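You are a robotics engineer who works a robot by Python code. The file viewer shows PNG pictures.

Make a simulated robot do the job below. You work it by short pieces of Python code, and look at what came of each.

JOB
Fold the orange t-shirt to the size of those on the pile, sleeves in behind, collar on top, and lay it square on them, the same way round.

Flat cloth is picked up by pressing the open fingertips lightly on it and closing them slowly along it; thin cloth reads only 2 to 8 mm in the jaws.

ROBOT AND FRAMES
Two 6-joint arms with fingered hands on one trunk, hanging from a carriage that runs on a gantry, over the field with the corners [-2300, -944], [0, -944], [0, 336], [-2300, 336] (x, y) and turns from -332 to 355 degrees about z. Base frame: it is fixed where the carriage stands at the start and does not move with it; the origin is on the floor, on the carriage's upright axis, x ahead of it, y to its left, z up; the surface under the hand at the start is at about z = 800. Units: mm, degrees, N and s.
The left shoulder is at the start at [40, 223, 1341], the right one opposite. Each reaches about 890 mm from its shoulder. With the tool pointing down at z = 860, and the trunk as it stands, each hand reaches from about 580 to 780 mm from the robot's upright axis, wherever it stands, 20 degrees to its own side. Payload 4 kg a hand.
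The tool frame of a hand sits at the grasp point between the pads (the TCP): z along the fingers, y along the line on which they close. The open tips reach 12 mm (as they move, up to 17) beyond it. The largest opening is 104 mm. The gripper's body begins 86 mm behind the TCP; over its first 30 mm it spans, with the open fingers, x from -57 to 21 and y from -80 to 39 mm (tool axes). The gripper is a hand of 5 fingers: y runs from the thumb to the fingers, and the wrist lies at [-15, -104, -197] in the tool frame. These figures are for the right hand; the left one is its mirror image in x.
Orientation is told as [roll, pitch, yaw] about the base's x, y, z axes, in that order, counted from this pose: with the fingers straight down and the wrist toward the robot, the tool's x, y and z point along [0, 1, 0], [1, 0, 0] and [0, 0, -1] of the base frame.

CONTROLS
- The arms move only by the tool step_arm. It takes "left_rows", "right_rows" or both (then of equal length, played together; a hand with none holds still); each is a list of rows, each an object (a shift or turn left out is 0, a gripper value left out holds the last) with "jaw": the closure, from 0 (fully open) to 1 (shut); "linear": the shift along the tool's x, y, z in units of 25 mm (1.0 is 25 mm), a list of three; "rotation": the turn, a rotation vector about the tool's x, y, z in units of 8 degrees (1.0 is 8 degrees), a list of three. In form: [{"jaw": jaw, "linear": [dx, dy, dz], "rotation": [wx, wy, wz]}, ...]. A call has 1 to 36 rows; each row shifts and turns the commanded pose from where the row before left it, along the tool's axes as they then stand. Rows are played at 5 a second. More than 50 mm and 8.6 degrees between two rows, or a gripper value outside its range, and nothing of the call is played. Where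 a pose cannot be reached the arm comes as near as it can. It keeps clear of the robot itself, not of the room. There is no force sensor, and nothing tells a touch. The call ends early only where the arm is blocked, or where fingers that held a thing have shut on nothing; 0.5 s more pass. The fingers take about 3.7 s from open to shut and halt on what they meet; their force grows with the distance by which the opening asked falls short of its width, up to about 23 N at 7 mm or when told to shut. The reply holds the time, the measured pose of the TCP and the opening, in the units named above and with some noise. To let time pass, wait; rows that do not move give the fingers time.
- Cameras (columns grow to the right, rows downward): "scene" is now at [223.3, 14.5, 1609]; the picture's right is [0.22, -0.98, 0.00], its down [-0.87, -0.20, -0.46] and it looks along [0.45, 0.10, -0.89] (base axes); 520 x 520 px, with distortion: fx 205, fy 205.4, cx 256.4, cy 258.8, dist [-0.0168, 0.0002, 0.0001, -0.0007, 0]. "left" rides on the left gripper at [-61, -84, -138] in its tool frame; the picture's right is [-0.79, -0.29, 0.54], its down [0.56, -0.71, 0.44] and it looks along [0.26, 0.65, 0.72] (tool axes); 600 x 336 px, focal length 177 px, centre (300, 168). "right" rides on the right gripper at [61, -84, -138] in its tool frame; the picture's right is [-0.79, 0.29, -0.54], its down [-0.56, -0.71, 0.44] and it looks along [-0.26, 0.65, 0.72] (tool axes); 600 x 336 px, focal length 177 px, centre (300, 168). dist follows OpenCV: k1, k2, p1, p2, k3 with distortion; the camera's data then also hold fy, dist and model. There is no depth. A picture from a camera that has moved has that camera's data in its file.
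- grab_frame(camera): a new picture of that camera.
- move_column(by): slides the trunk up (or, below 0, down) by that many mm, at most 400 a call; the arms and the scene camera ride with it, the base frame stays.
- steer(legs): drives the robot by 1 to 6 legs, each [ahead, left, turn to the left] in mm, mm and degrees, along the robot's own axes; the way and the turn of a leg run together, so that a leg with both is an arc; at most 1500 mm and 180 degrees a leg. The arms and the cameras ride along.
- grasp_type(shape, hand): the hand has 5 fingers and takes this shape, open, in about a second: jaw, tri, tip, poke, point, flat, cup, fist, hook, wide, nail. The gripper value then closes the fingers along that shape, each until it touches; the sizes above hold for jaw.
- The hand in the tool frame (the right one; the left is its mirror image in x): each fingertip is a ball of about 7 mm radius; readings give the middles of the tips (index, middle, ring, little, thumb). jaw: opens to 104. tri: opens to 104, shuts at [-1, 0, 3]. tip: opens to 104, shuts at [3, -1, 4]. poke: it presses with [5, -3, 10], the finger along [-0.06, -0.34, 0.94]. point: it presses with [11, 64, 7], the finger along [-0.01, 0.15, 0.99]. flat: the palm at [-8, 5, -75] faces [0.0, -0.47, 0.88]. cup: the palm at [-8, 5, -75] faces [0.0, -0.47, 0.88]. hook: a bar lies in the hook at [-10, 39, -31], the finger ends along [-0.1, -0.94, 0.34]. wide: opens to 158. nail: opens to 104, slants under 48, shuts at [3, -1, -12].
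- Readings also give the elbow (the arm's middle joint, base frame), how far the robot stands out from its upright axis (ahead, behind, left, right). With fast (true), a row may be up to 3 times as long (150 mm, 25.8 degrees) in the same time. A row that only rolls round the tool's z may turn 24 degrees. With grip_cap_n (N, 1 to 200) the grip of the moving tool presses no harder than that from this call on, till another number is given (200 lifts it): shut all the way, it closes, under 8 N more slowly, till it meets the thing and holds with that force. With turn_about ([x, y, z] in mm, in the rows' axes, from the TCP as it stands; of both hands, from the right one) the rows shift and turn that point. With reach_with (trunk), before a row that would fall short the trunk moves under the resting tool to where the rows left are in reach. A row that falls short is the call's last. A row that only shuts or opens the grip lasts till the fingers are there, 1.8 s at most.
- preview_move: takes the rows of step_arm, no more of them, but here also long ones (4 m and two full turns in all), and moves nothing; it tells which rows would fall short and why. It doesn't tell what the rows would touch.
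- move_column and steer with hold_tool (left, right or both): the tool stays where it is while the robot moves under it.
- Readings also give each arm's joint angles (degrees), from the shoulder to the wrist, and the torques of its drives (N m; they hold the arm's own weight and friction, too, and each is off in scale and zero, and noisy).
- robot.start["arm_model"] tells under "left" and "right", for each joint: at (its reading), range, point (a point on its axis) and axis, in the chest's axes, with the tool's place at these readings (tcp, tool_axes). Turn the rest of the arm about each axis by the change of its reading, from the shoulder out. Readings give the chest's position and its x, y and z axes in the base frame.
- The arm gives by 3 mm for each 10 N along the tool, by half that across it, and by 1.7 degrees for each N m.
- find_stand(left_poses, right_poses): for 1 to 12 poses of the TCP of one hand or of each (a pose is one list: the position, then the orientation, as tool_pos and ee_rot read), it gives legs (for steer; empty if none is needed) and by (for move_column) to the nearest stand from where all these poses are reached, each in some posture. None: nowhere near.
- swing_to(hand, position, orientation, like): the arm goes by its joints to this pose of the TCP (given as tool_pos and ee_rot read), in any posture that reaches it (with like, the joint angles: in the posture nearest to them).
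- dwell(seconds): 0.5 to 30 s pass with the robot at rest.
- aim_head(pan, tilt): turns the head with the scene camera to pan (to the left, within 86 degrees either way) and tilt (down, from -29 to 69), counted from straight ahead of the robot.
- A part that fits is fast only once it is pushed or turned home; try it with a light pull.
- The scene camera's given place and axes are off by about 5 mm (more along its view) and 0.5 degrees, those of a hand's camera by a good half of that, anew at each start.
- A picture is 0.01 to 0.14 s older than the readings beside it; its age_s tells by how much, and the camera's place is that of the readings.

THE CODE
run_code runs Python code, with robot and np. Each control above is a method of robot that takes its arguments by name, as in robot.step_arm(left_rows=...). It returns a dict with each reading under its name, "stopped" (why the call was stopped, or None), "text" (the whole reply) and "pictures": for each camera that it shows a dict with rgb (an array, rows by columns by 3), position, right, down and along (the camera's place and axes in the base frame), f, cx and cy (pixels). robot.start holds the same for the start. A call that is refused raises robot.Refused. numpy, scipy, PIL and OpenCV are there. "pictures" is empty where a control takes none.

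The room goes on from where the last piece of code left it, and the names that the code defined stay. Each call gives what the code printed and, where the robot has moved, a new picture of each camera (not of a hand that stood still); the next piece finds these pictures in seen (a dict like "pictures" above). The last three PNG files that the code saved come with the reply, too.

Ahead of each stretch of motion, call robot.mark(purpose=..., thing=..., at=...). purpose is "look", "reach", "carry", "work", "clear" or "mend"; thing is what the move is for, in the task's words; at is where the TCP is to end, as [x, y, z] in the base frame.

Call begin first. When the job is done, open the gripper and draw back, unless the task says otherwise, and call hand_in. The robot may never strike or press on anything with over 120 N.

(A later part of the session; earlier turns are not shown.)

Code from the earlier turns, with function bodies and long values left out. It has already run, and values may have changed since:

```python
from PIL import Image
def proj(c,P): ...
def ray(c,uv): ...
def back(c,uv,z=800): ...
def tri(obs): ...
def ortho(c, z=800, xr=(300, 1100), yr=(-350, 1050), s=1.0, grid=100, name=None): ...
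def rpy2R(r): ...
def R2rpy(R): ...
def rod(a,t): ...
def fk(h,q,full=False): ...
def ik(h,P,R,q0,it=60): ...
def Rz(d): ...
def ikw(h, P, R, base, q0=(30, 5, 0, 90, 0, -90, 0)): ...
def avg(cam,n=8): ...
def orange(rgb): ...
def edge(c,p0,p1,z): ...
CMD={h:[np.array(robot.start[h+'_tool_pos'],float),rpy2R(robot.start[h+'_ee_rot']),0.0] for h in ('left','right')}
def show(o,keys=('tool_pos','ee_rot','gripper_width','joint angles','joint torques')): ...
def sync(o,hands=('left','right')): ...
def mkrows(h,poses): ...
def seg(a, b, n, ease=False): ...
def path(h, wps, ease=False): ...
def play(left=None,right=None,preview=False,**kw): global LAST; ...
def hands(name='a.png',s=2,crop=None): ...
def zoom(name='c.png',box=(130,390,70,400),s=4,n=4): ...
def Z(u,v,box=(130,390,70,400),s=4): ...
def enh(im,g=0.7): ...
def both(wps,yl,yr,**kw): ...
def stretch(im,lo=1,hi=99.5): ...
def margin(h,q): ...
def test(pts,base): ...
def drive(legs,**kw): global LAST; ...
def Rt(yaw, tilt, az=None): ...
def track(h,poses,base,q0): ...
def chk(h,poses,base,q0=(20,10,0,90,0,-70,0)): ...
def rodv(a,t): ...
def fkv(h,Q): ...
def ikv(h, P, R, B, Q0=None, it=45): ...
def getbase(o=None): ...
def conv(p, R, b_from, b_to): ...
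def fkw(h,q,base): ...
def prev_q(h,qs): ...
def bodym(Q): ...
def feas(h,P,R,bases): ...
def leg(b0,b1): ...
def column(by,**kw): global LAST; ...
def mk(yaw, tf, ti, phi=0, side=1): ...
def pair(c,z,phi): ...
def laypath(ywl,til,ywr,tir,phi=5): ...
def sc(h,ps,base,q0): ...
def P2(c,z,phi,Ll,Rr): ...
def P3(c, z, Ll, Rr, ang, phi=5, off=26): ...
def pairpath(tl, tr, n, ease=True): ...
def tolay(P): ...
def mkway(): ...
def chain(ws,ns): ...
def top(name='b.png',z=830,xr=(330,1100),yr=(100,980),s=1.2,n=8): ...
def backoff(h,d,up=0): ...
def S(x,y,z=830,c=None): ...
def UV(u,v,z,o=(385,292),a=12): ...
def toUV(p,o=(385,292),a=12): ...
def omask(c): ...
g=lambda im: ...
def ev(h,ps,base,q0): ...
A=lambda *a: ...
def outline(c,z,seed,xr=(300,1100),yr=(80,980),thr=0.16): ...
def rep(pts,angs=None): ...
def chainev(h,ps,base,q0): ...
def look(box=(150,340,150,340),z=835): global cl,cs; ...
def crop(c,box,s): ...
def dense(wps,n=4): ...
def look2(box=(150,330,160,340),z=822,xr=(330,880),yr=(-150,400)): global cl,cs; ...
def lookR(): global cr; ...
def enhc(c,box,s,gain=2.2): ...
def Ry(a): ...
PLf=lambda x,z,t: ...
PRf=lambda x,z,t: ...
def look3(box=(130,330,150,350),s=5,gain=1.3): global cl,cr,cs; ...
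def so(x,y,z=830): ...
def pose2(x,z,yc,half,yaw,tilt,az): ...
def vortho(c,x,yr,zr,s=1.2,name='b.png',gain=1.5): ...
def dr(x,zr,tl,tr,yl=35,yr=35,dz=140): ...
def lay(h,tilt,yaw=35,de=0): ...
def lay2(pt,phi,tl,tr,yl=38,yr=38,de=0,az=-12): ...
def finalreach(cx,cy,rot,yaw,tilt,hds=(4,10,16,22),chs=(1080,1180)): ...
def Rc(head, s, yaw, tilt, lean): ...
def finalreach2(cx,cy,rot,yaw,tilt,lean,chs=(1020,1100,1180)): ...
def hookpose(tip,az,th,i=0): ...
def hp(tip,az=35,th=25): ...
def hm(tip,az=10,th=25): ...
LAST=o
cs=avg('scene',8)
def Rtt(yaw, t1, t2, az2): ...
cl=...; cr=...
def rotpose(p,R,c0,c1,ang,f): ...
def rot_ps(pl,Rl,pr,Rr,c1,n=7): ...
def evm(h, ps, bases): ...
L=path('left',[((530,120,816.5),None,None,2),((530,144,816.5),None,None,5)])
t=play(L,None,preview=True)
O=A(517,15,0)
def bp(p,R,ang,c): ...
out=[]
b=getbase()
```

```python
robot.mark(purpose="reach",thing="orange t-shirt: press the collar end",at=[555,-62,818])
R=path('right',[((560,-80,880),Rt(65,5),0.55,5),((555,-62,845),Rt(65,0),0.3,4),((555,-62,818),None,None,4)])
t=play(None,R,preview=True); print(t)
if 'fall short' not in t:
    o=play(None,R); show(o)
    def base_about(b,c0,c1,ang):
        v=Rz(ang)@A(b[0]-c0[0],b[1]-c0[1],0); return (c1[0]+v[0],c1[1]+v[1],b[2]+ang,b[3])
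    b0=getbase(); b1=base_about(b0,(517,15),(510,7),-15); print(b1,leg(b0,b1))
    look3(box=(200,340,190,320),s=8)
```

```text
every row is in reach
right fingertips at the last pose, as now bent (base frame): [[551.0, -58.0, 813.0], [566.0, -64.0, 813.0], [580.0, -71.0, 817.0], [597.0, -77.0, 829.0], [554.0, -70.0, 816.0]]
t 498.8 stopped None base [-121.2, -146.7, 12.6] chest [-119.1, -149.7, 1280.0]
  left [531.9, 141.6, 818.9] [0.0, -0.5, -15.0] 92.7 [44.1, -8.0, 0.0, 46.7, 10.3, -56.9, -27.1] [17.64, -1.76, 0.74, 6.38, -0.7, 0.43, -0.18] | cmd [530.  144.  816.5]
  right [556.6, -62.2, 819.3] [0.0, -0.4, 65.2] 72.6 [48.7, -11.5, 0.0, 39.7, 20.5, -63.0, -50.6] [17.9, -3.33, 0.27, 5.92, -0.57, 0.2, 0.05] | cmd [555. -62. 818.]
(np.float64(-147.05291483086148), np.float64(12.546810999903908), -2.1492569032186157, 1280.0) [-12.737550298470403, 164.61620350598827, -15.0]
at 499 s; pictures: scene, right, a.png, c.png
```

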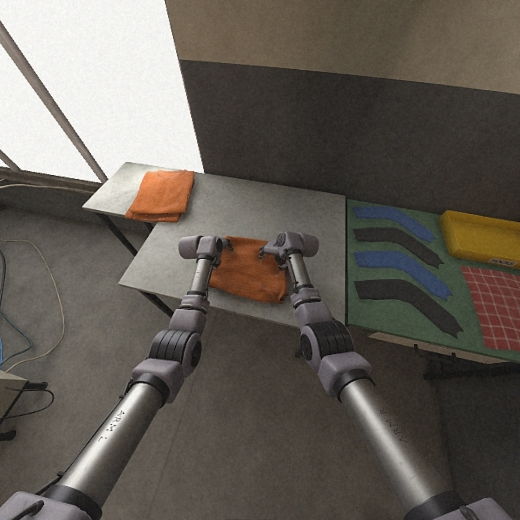

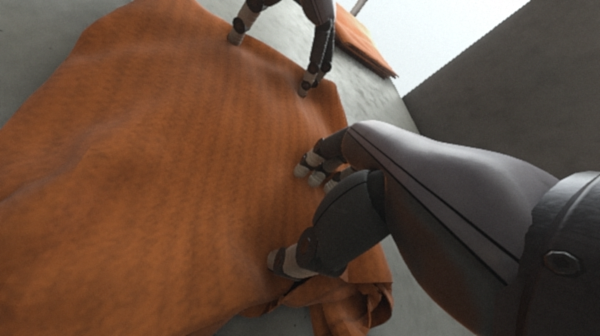

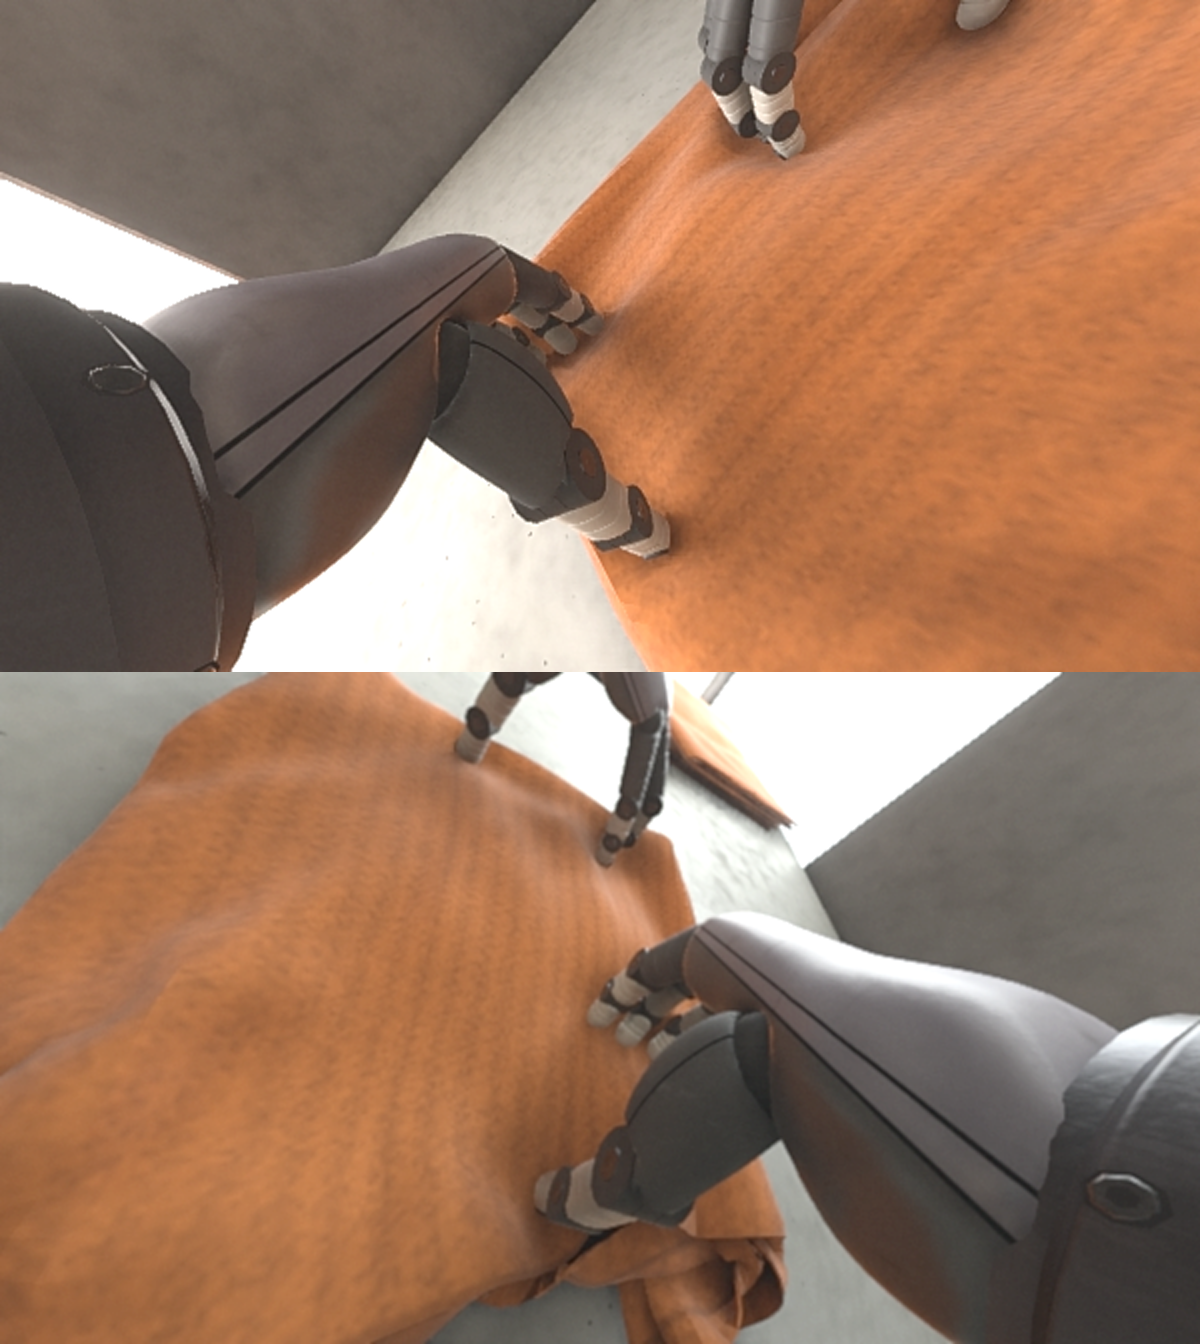

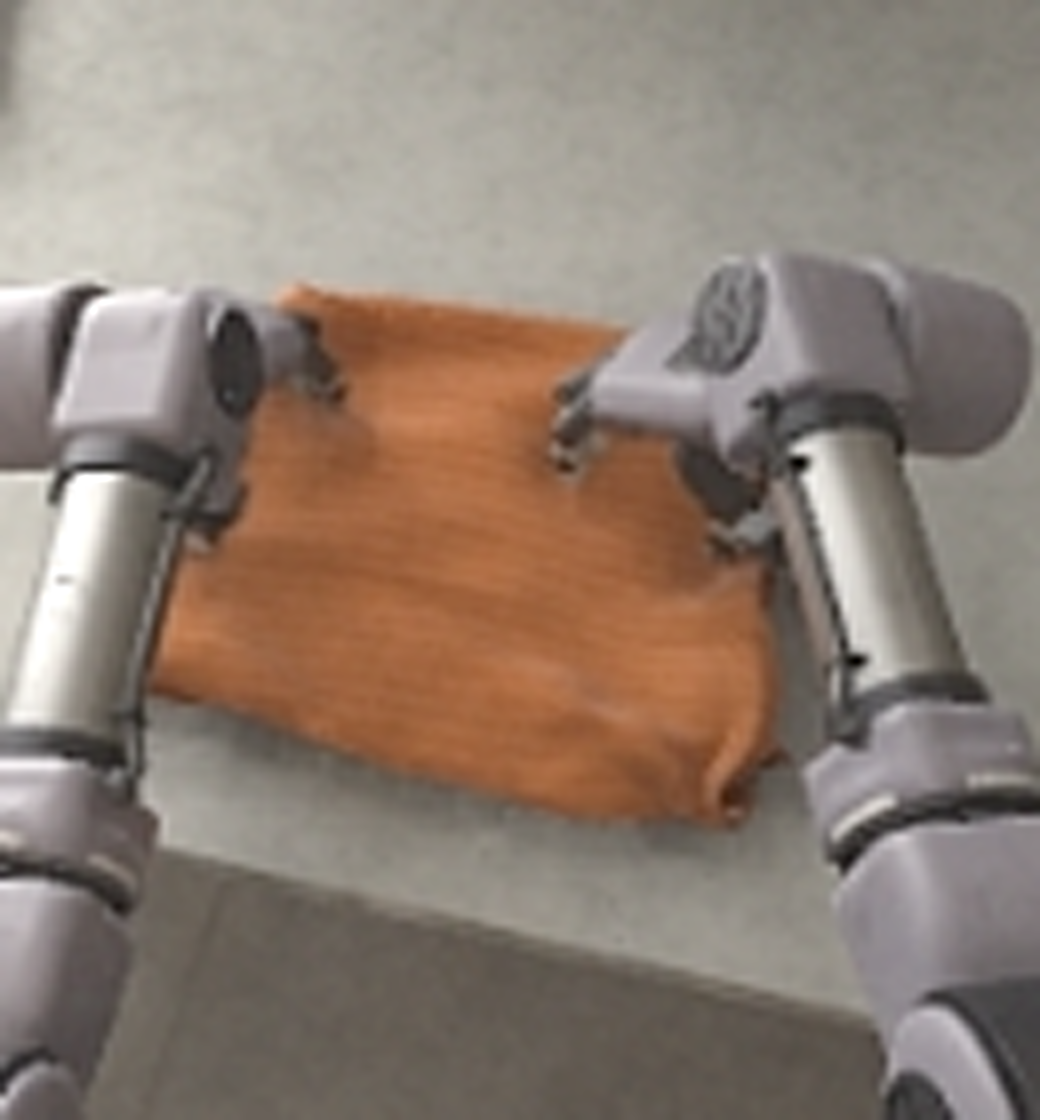

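```python
robot.mark(purpose="work",thing="orange t-shirt: turn the bundle so that its collar end faces the table edge",at=[555,20,819])
prevL,prevR=cl,cr
b0=getbase(); b1=base_about(b0,(517,15),(526,7),-15)
o=drive([leg(b0,b1)]); show(o); print(o['text'][:300])
look3(box=(200,340,190,320),s=8)
```

```text
t 500.9 stopped None base [-130.6, 17.2, -1.9] chest [-131.4, 14.9, 1280.0]
  left [572.4, 132.0, 819.1] [0.2, -0.4, -29.8] 94.4 [44.1, -8.0, 0.0, 46.8, 10.2, -56.9, -27.1] [18.18, -3.12, 0.56, 5.84, -0.21, 0.58, -0.12] | cmd [572.4 132.  819.1]
  right [545.0, -71.8, 819.2] [0.0, -0.6, 50.4] 72.6 [48.8, -11.5, 0.0, 39.5, 20.6, -62.7, -50.7] [17.79, -2.13, 0.17, 5.43, -0.67, 0.03, 0.04] | cmd [545.  -71.8 819.2]
clock: 500.9
left_tool_pos: [572.4, 132.0, 819.1]
left_ee_rot: [0.2, -0.4, -29.8]
left_gripper_width: 94.4
left_shape: jaw
left_fingertips: [[-10.5, 53.5, 3.4], [10.3, 53.8, 4.0], [30.9, 54.0, -0.2], [53.6, 51.3, -16.1], [0.1, -52.9, 2.5]]
left_joint angles: [44.1, -8.0, 0.0, 46.8, 10.2, -56.9, -27.
at 501 s; pictures: scene, right, left, a.png, c.png
```

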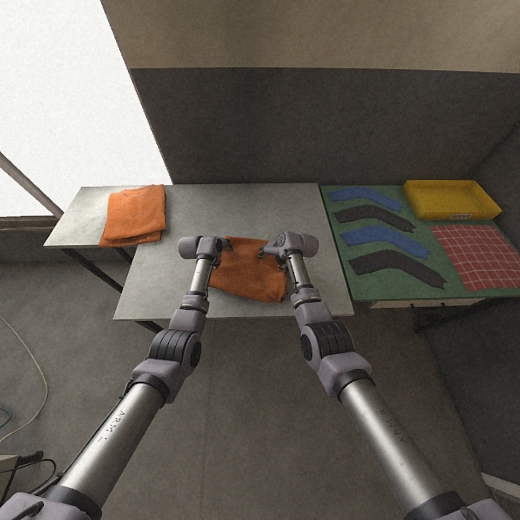

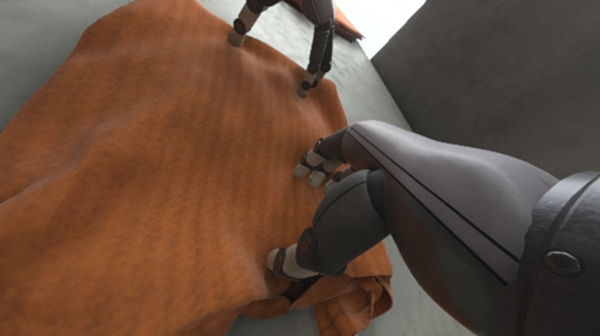

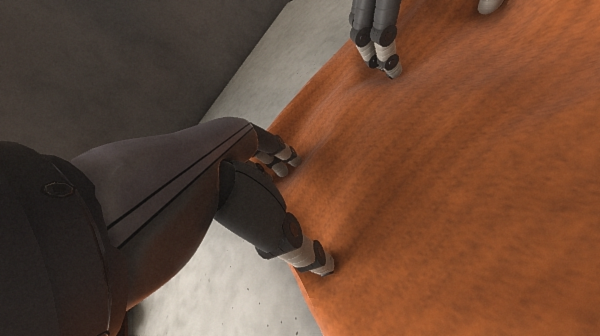

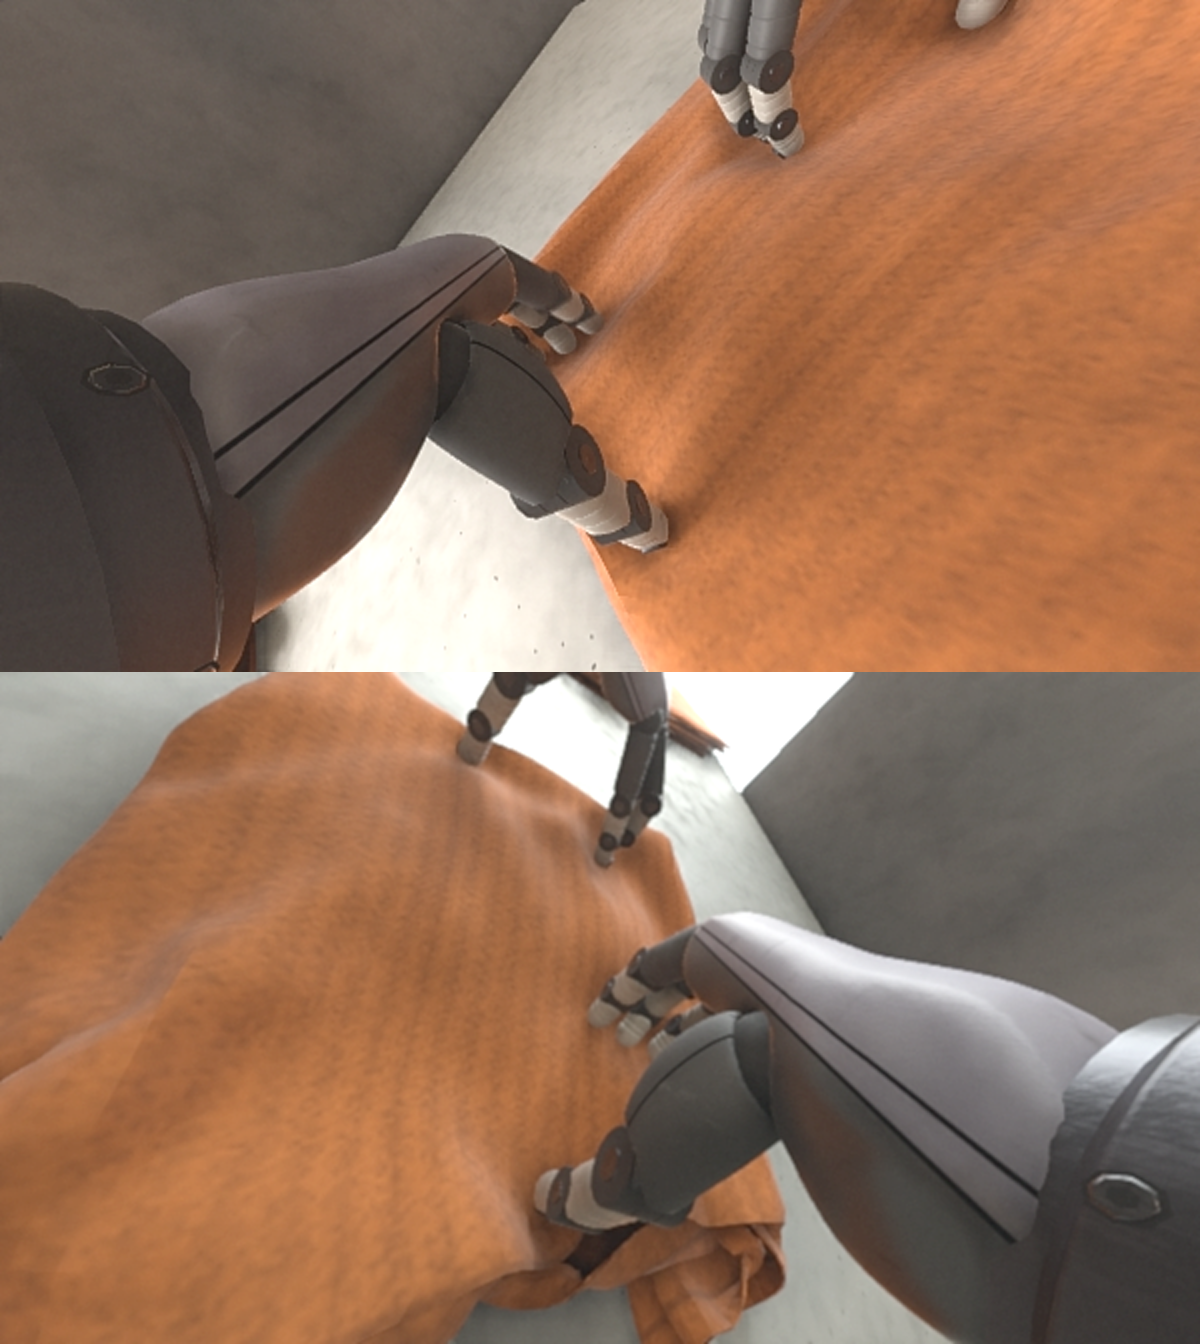

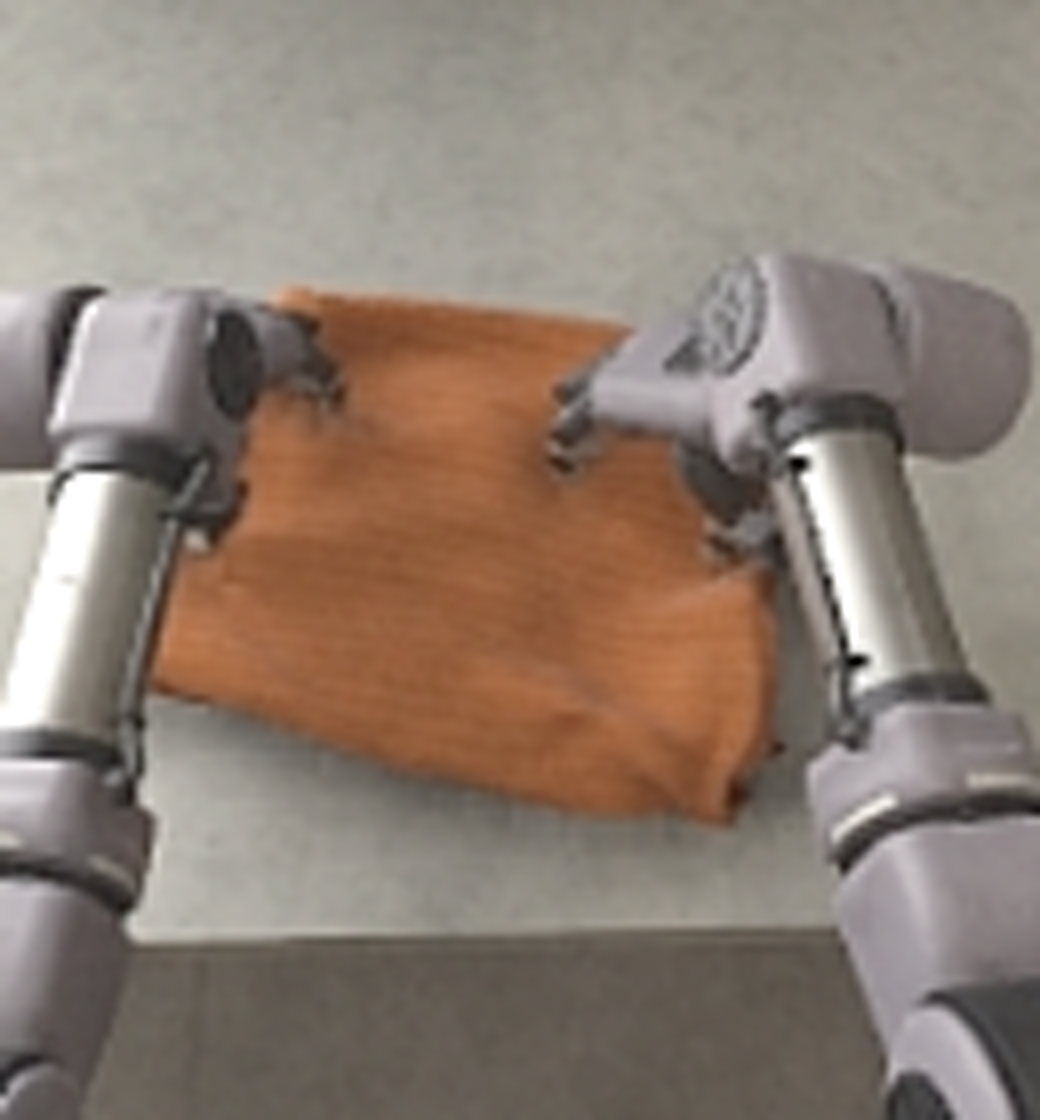

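```python
b0=getbase(); b1=base_about(b0,(526,7),(533,-36),-33); print(b1)
o=drive([leg(b0,b1)]); show(o)
look3(box=(200,340,190,320),s=8)
ortho(cs,815,(280,800),(-300,260),1.8,50,'b.png');
```

```text
(np.float64(-14.039382990703075), np.float64(328.67119910564764), -34.91411551949069, 1280.0)
t 512.2 stopped None base [-15.5, 327.4, -34.7] chest [-14.0, 328.1, 1280.0]
  left [640.2, 42.3, 819.9] [0.2, -0.5, -62.8] 90.4 [44.1, -8.0, 0.0, 47.0, 10.2, -57.0, -27.1] [18.95, -3.25, 0.77, 6.86, -0.29, 0.81, -0.11] | cmd [640.2  42.3 819.9]
  right [505.8, -113.5, 819.7] [0.0, -0.7, 17.4] 71.6 [48.7, -11.5, 0.0, 39.8, 20.7, -62.8, -50.7] [18.63, -2.92, 0.26, 6.46, -0.47, 0.2, 0.04] | cmd [ 505.8 -113.5  819.7]
at 512 s; pictures: scene, right, left, a.png, c.png, b.png
```

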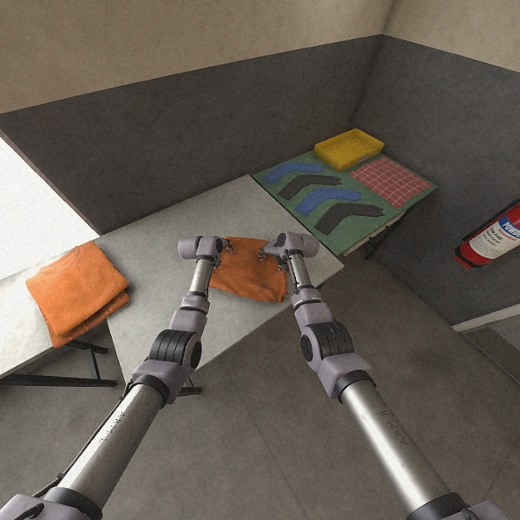

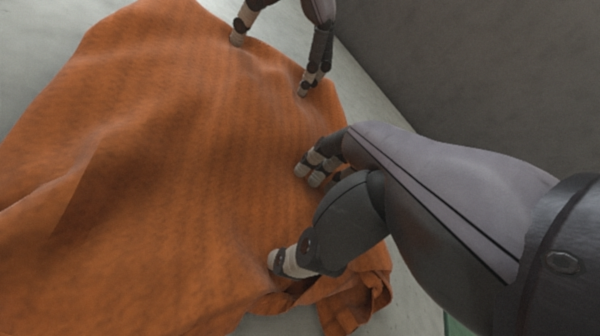

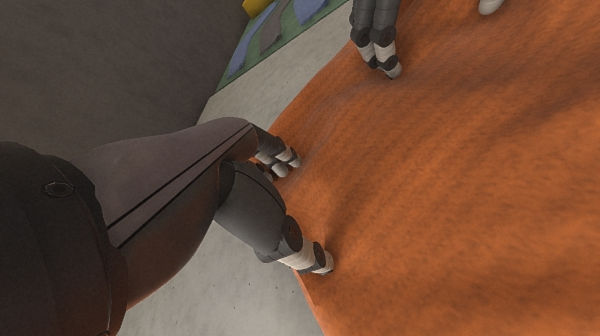

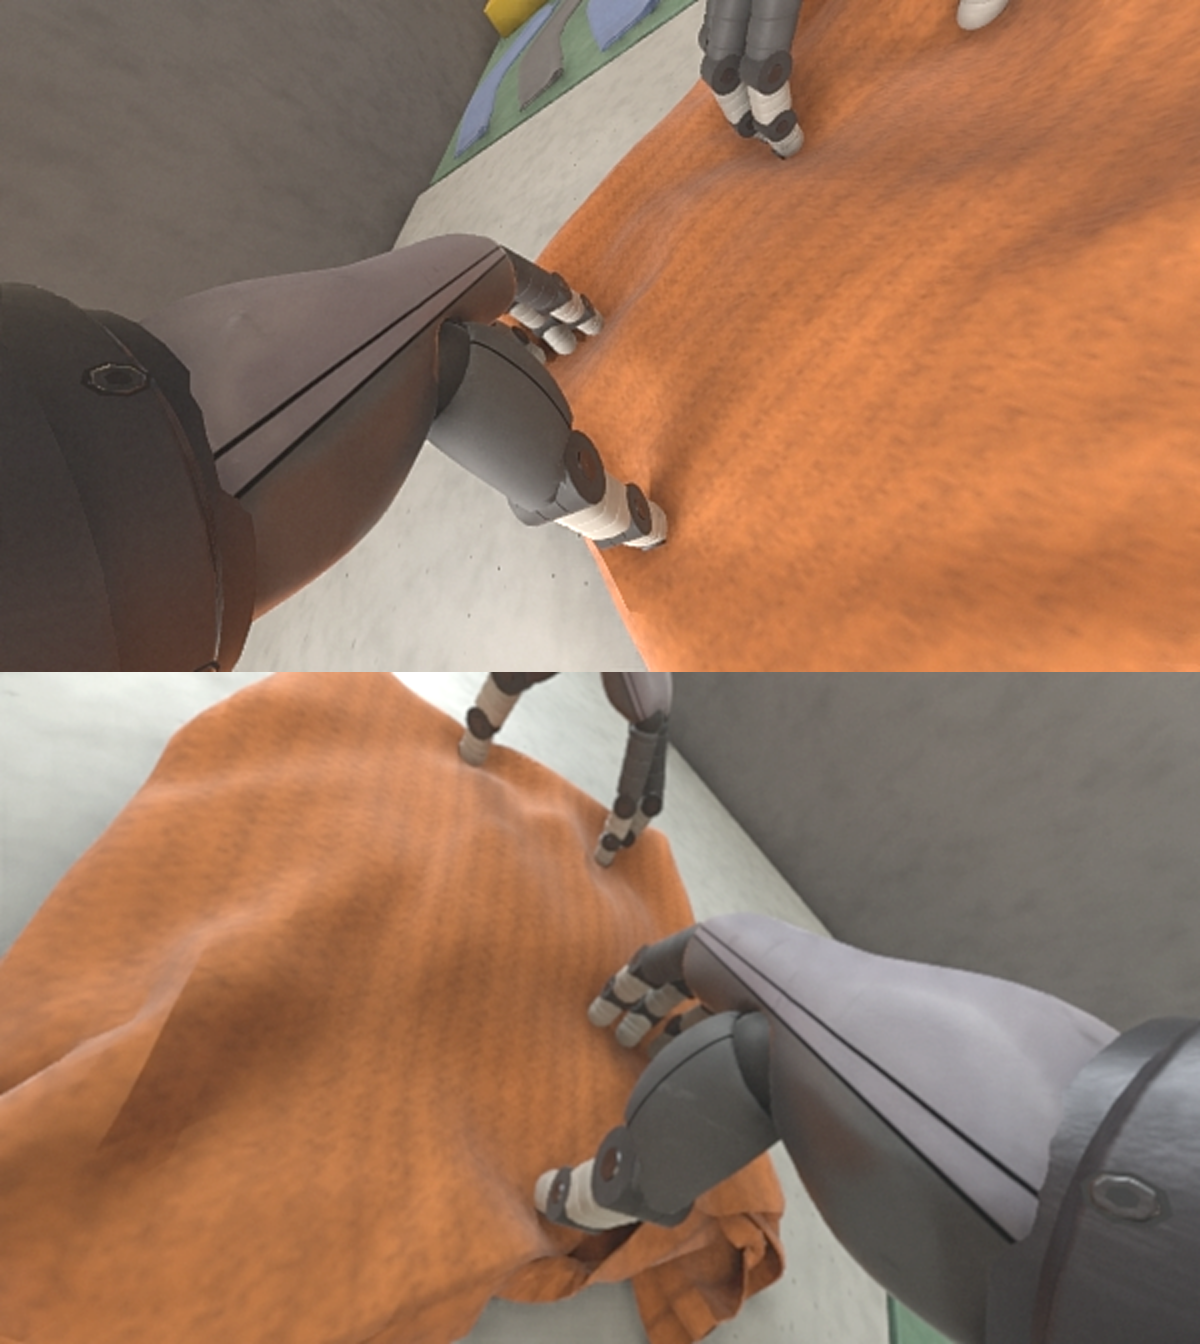

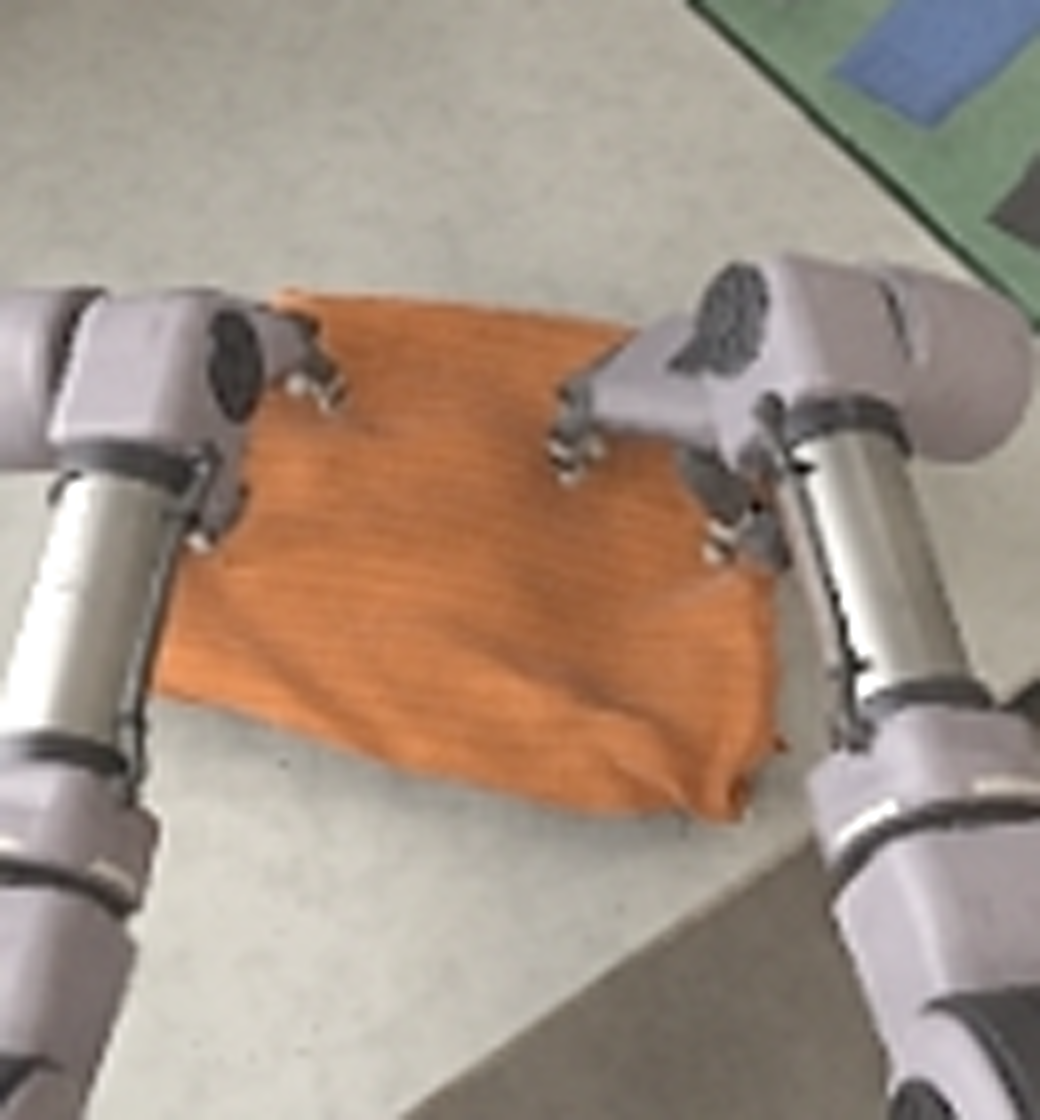

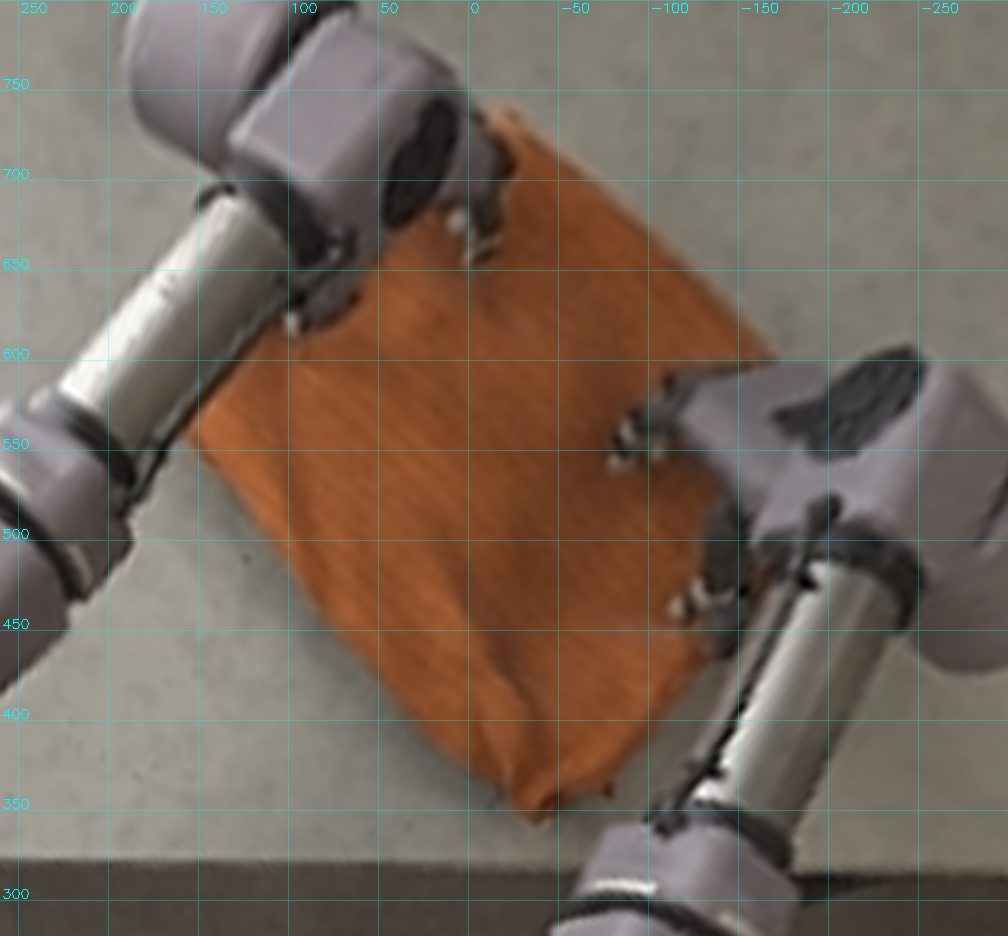

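```python
show(LAST); print(getbase())
ANG=-47.5; C=(533,-36)
out=[]
for (pl,pr) in ((A(430,60,818),A(600,-40,818)),(A(428,30,818),A(603,-40,818)),(A(428,0,818),A(603,-40,818)),(A(428,-20,818),A(603,-50,818))):
  for hd in (15,22,30,36):
    for d in (600,640):
      b=(C[0]-d*np.cos(np.radians(hd)),C[1]-d*np.sin(np.radians(hd)),hd,1280)
      PL,_=bp(pl,np.eye(3),ANG,C);PR,_=bp(pr,np.eye(3),ANG,C)
      yl=(-45,-60,-75,-90)
      ml=evm('left',[(PL,Rt(hd+y,0)) for y in yl],[b])[0][0]; mr=evm('right',[(PR,Rt(hd-y,0)) for y in yl],[b])[0][0]
      out.append((min(ml.max(),mr.max()),pl,pr,np.round(b),np.round(ml),np.round(mr),np.round(base_about(b,C,(470,-10),-42.5))))
out.sort(key=lambda t:-t[0])
for r in out[:16]: print(round(r[0],1),*r[1:])
```

```text
t 512.2 stopped None base [-15.5, 327.4, -34.7] chest [-14.0, 328.1, 1280.0]
  left [640.2, 42.3, 819.9] [0.2, -0.5, -62.8] 90.4 [44.1, -8.0, 0.0, 47.0, 10.2, -57.0, -27.1] [18.95, -3.25, 0.77, 6.86, -0.29, 0.81, -0.11] | cmd [640.2  42.3 819.9]
  right [505.8, -113.5, 819.7] [0.0, -0.7, 17.4] 71.6 [48.7, -11.5, 0.0, 39.8, 20.7, -62.8, -50.7] [18.63, -2.92, 0.26, 6.46, -0.47, 0.2, 0.04] | cmd [ 505.8 -113.5  819.7]
(-14.0, 328.1, -34.96150876716174, 1280.0)
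14.8 [428.  30. 818.] [603. -40. 818.] [ -60. -276.   22. 1280.] [ 3.  7. 11. 15.] [ 4.  8. 12. 15.] [-129.  214.  -20. 1280.]
14.6 [430.  60. 818.] [600. -40. 818.] [ -60. -276.   22. 1280.] [  7.  11.  16. -20.] [ 3.  8. 11. 15.] [-129.  214.  -20. 1280.]
13.9 [430.  60. 818.] [600. -40. 818.] [ -85. -202.   15. 1280.] [ 6. 10. 14. -7.] [ 5.  9. 13. 17.] [ -98.  286.  -28. 1280.]
12.9 [428.  30. 818.] [603. -40. 818.] [ -85. -202.   15. 1280.] [ 1.  6. 10. 13.] [ 5. 10. 13. 17.] [ -98.  286.  -28. 1280.]
12.6 [428.  30. 818.] [603. -40. 818.] [ -21. -356.   30. 1280.] [ 5.  9. 13. -3.] [ 2.  6. 10. 13.] [-155.  129.  -12. 1280.]
12.5 [430.  60. 818.] [600. -40. 818.] [ -21. -356.   30. 1280.] [  8.  13.  -9. -32.] [ 1.  6.  9. 12.] [-155.  129.  -12. 1280.]
11.9 [428.   0. 818.] [603. -40. 818.] [ -21. -356.   30. 1280.] [ 0.  5.  9. 12.] [ 2.  6. 10. 13.] [-155.  129.  -12. 1280.]
11.5 [430.  60. 818.] [600. -40. 818.] [ -47. -191.   15. 1280.] [ 1.  6. 10. 12.] [ 0.  5.  9. 11.] [ -62.  267.  -28. 1280.]
11.3 [428.  30. 818.] [603. -40. 818.] [  15. -412.   36. 1280.] [  6.  10.  14. -14.] [ 0.  5.  8. 11.] [-166.   62.   -6. 1280.]
11.3 [428.   0. 818.] [603. -40. 818.] [  15. -412.   36. 1280.] [ 2.  6. 10. 13.] [ 0.  5.  8. 11.] [-166.   62.   -6. 1280.]
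11.0 [430.  60. 818.] [600. -40. 818.] [  15. -412.   36. 1280.] [  9.  14. -15. -40.] [-0.  4.  8. 11.] [-166.   62.   -6. 1280.]
10.4 [428. -20. 818.] [603. -50. 818.] [  15. -412.   36. 1280.] [-1.  4.  8. 11.] [-1.  4.  8. 10.] [-166.   62.   -6. 1280.]
10.1 [430.  60. 818.] [600. -40. 818.] [ -23. -261.   22. 1280.] [ 3.  7. 11. 14.] [-1.  3.  7. 10.] [ -92.  200.  -20. 1280.]
10.0 [428.   0. 818.] [603. -40. 818.] [ -60. -276.   22. 1280.] [-2.  3.  7. 10.] [ 4.  8. 12. 15.] [-129.  214.  -20. 1280.]
9.7 [428.  30. 818.] [603. -40. 818.] [ -23. -261.   22. 1280.] [-2.  3.  7. 10.] [-1.  4.  8. 10.] [ -92.  200.  -20. 1280.]
9.2 [428. -20. 818.] [603. -50. 818.] [ -21. -356.   30. 1280.] [-2.  2.  6.  9.] [ 1.  5.  9. 12.] [-155.  129.  -12. 1280.]
at 512 s; pictures: none, as the robot has not moved
```

```python
bT=(-60,-276,22,1280.0); b0=getbase()
PL,_=bp(A(440,25,818),np.eye(3),ANG,C);PR,_=bp(A(598,-40,818),np.eye(3),ANG,C)
RL=Rt(22-72,0);RR=Rt(22+72,0)
robot.mark(purpose="reach",thing="orange t-shirt: press its two sides for the second half of the turn",at=[float(PL[0]),float(PL[1]),818])
l=conv(PL+A(0,0,62),RL,bT,b0); r=conv(PR+A(0,0,62),RR,bT,b0)
L=path('left',[(CMD['left'][0]+A(0,0,35),None,None,3),(l[0],l[1],0.4,8)])
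R=path('right',[(CMD['right'][0]+A(0,0,35),None,None,3),(r[0],r[1],0.4,8)])
t=play(L,R,preview=True); print(t)
if 'fall short' not in t:
    o=play(L,R); show(o)
    o=drive([leg(getbase(),bT)]); show(o)
    look3(box=(200,340,190,320),s=8)
    ortho(cs,815,(280,800),(-300,260),1.8,50,'b.png'); print(PL,PR)
```

```text
every row is in reach
left fingertips at the last pose, as now bent (base frame): [[514.0, -15.0, 876.0], [533.0, -20.0, 876.0], [553.0, -27.0, 880.0], [576.0, -30.0, 896.0], [554.0, 84.0, 877.0]]
right fingertips at the last pose, as now bent (base frame): [[465.0, -68.0, 877.0], [477.0, -84.0, 876.0], [489.0, -100.0, 879.0], [502.0, -118.0, 893.0], [401.0, -129.0, 877.0]]
t 514.9 stopped None base [-15.4, 327.5, -34.7] chest [-14.2, 328.1, 1280.0]
  left [539.1, 33.8, 880.4] [0.3, 0.0, -107.0] 60.1 [41.4, -10.9, 0.0, 65.7, 25.1, -90.8, -61.8] [19.82, -3.3, 0.66, 7.65, 0.08, 0.6, -0.08] | cmd [539.4  33.9 880. ]
  right [436.5, -102.6, 879.9] [-0.2, -0.1, 37.0] 62.7 [40.0, -8.9, 0.0, 68.6, 26.8, -92.6, -62.0] [18.43, -2.36, 0.2, 6.45, 0.02, 0.26, 0.07] | cmd [ 437.  -102.9  880. ]
t 518.7 stopped None base [-67.3, -292.5, 21.3] chest [-65.9, -289.4, 1280.0]
  left [485.8, 7.7, 880.1] [0.1, 0.0, -50.6] 63.0 [41.4, -10.9, 0.0, 65.6, 25.1, -90.8, -61.7] [19.64, -4.28, 0.76, 7.74, 0.11, 0.52, -0.13] | cmd [485.8   7.7 880.1]
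  right [542.7, -153.6, 879.9] [-0.1, -0.1, 93.2] 62.7 [40.1, -8.9, 0.0, 68.5, 26.9, -92.6, -61.9] [17.67, -2.8, 0.09, 6.8, -0.12, 0.28, 0.03] | cmd [ 542.7 -153.6  879.9]
[488.4  27.5 818. ] [ 547.2 -132.9  818. ]
at 519 s; pictures: scene, right, left, a.png, c.png, b.png
```

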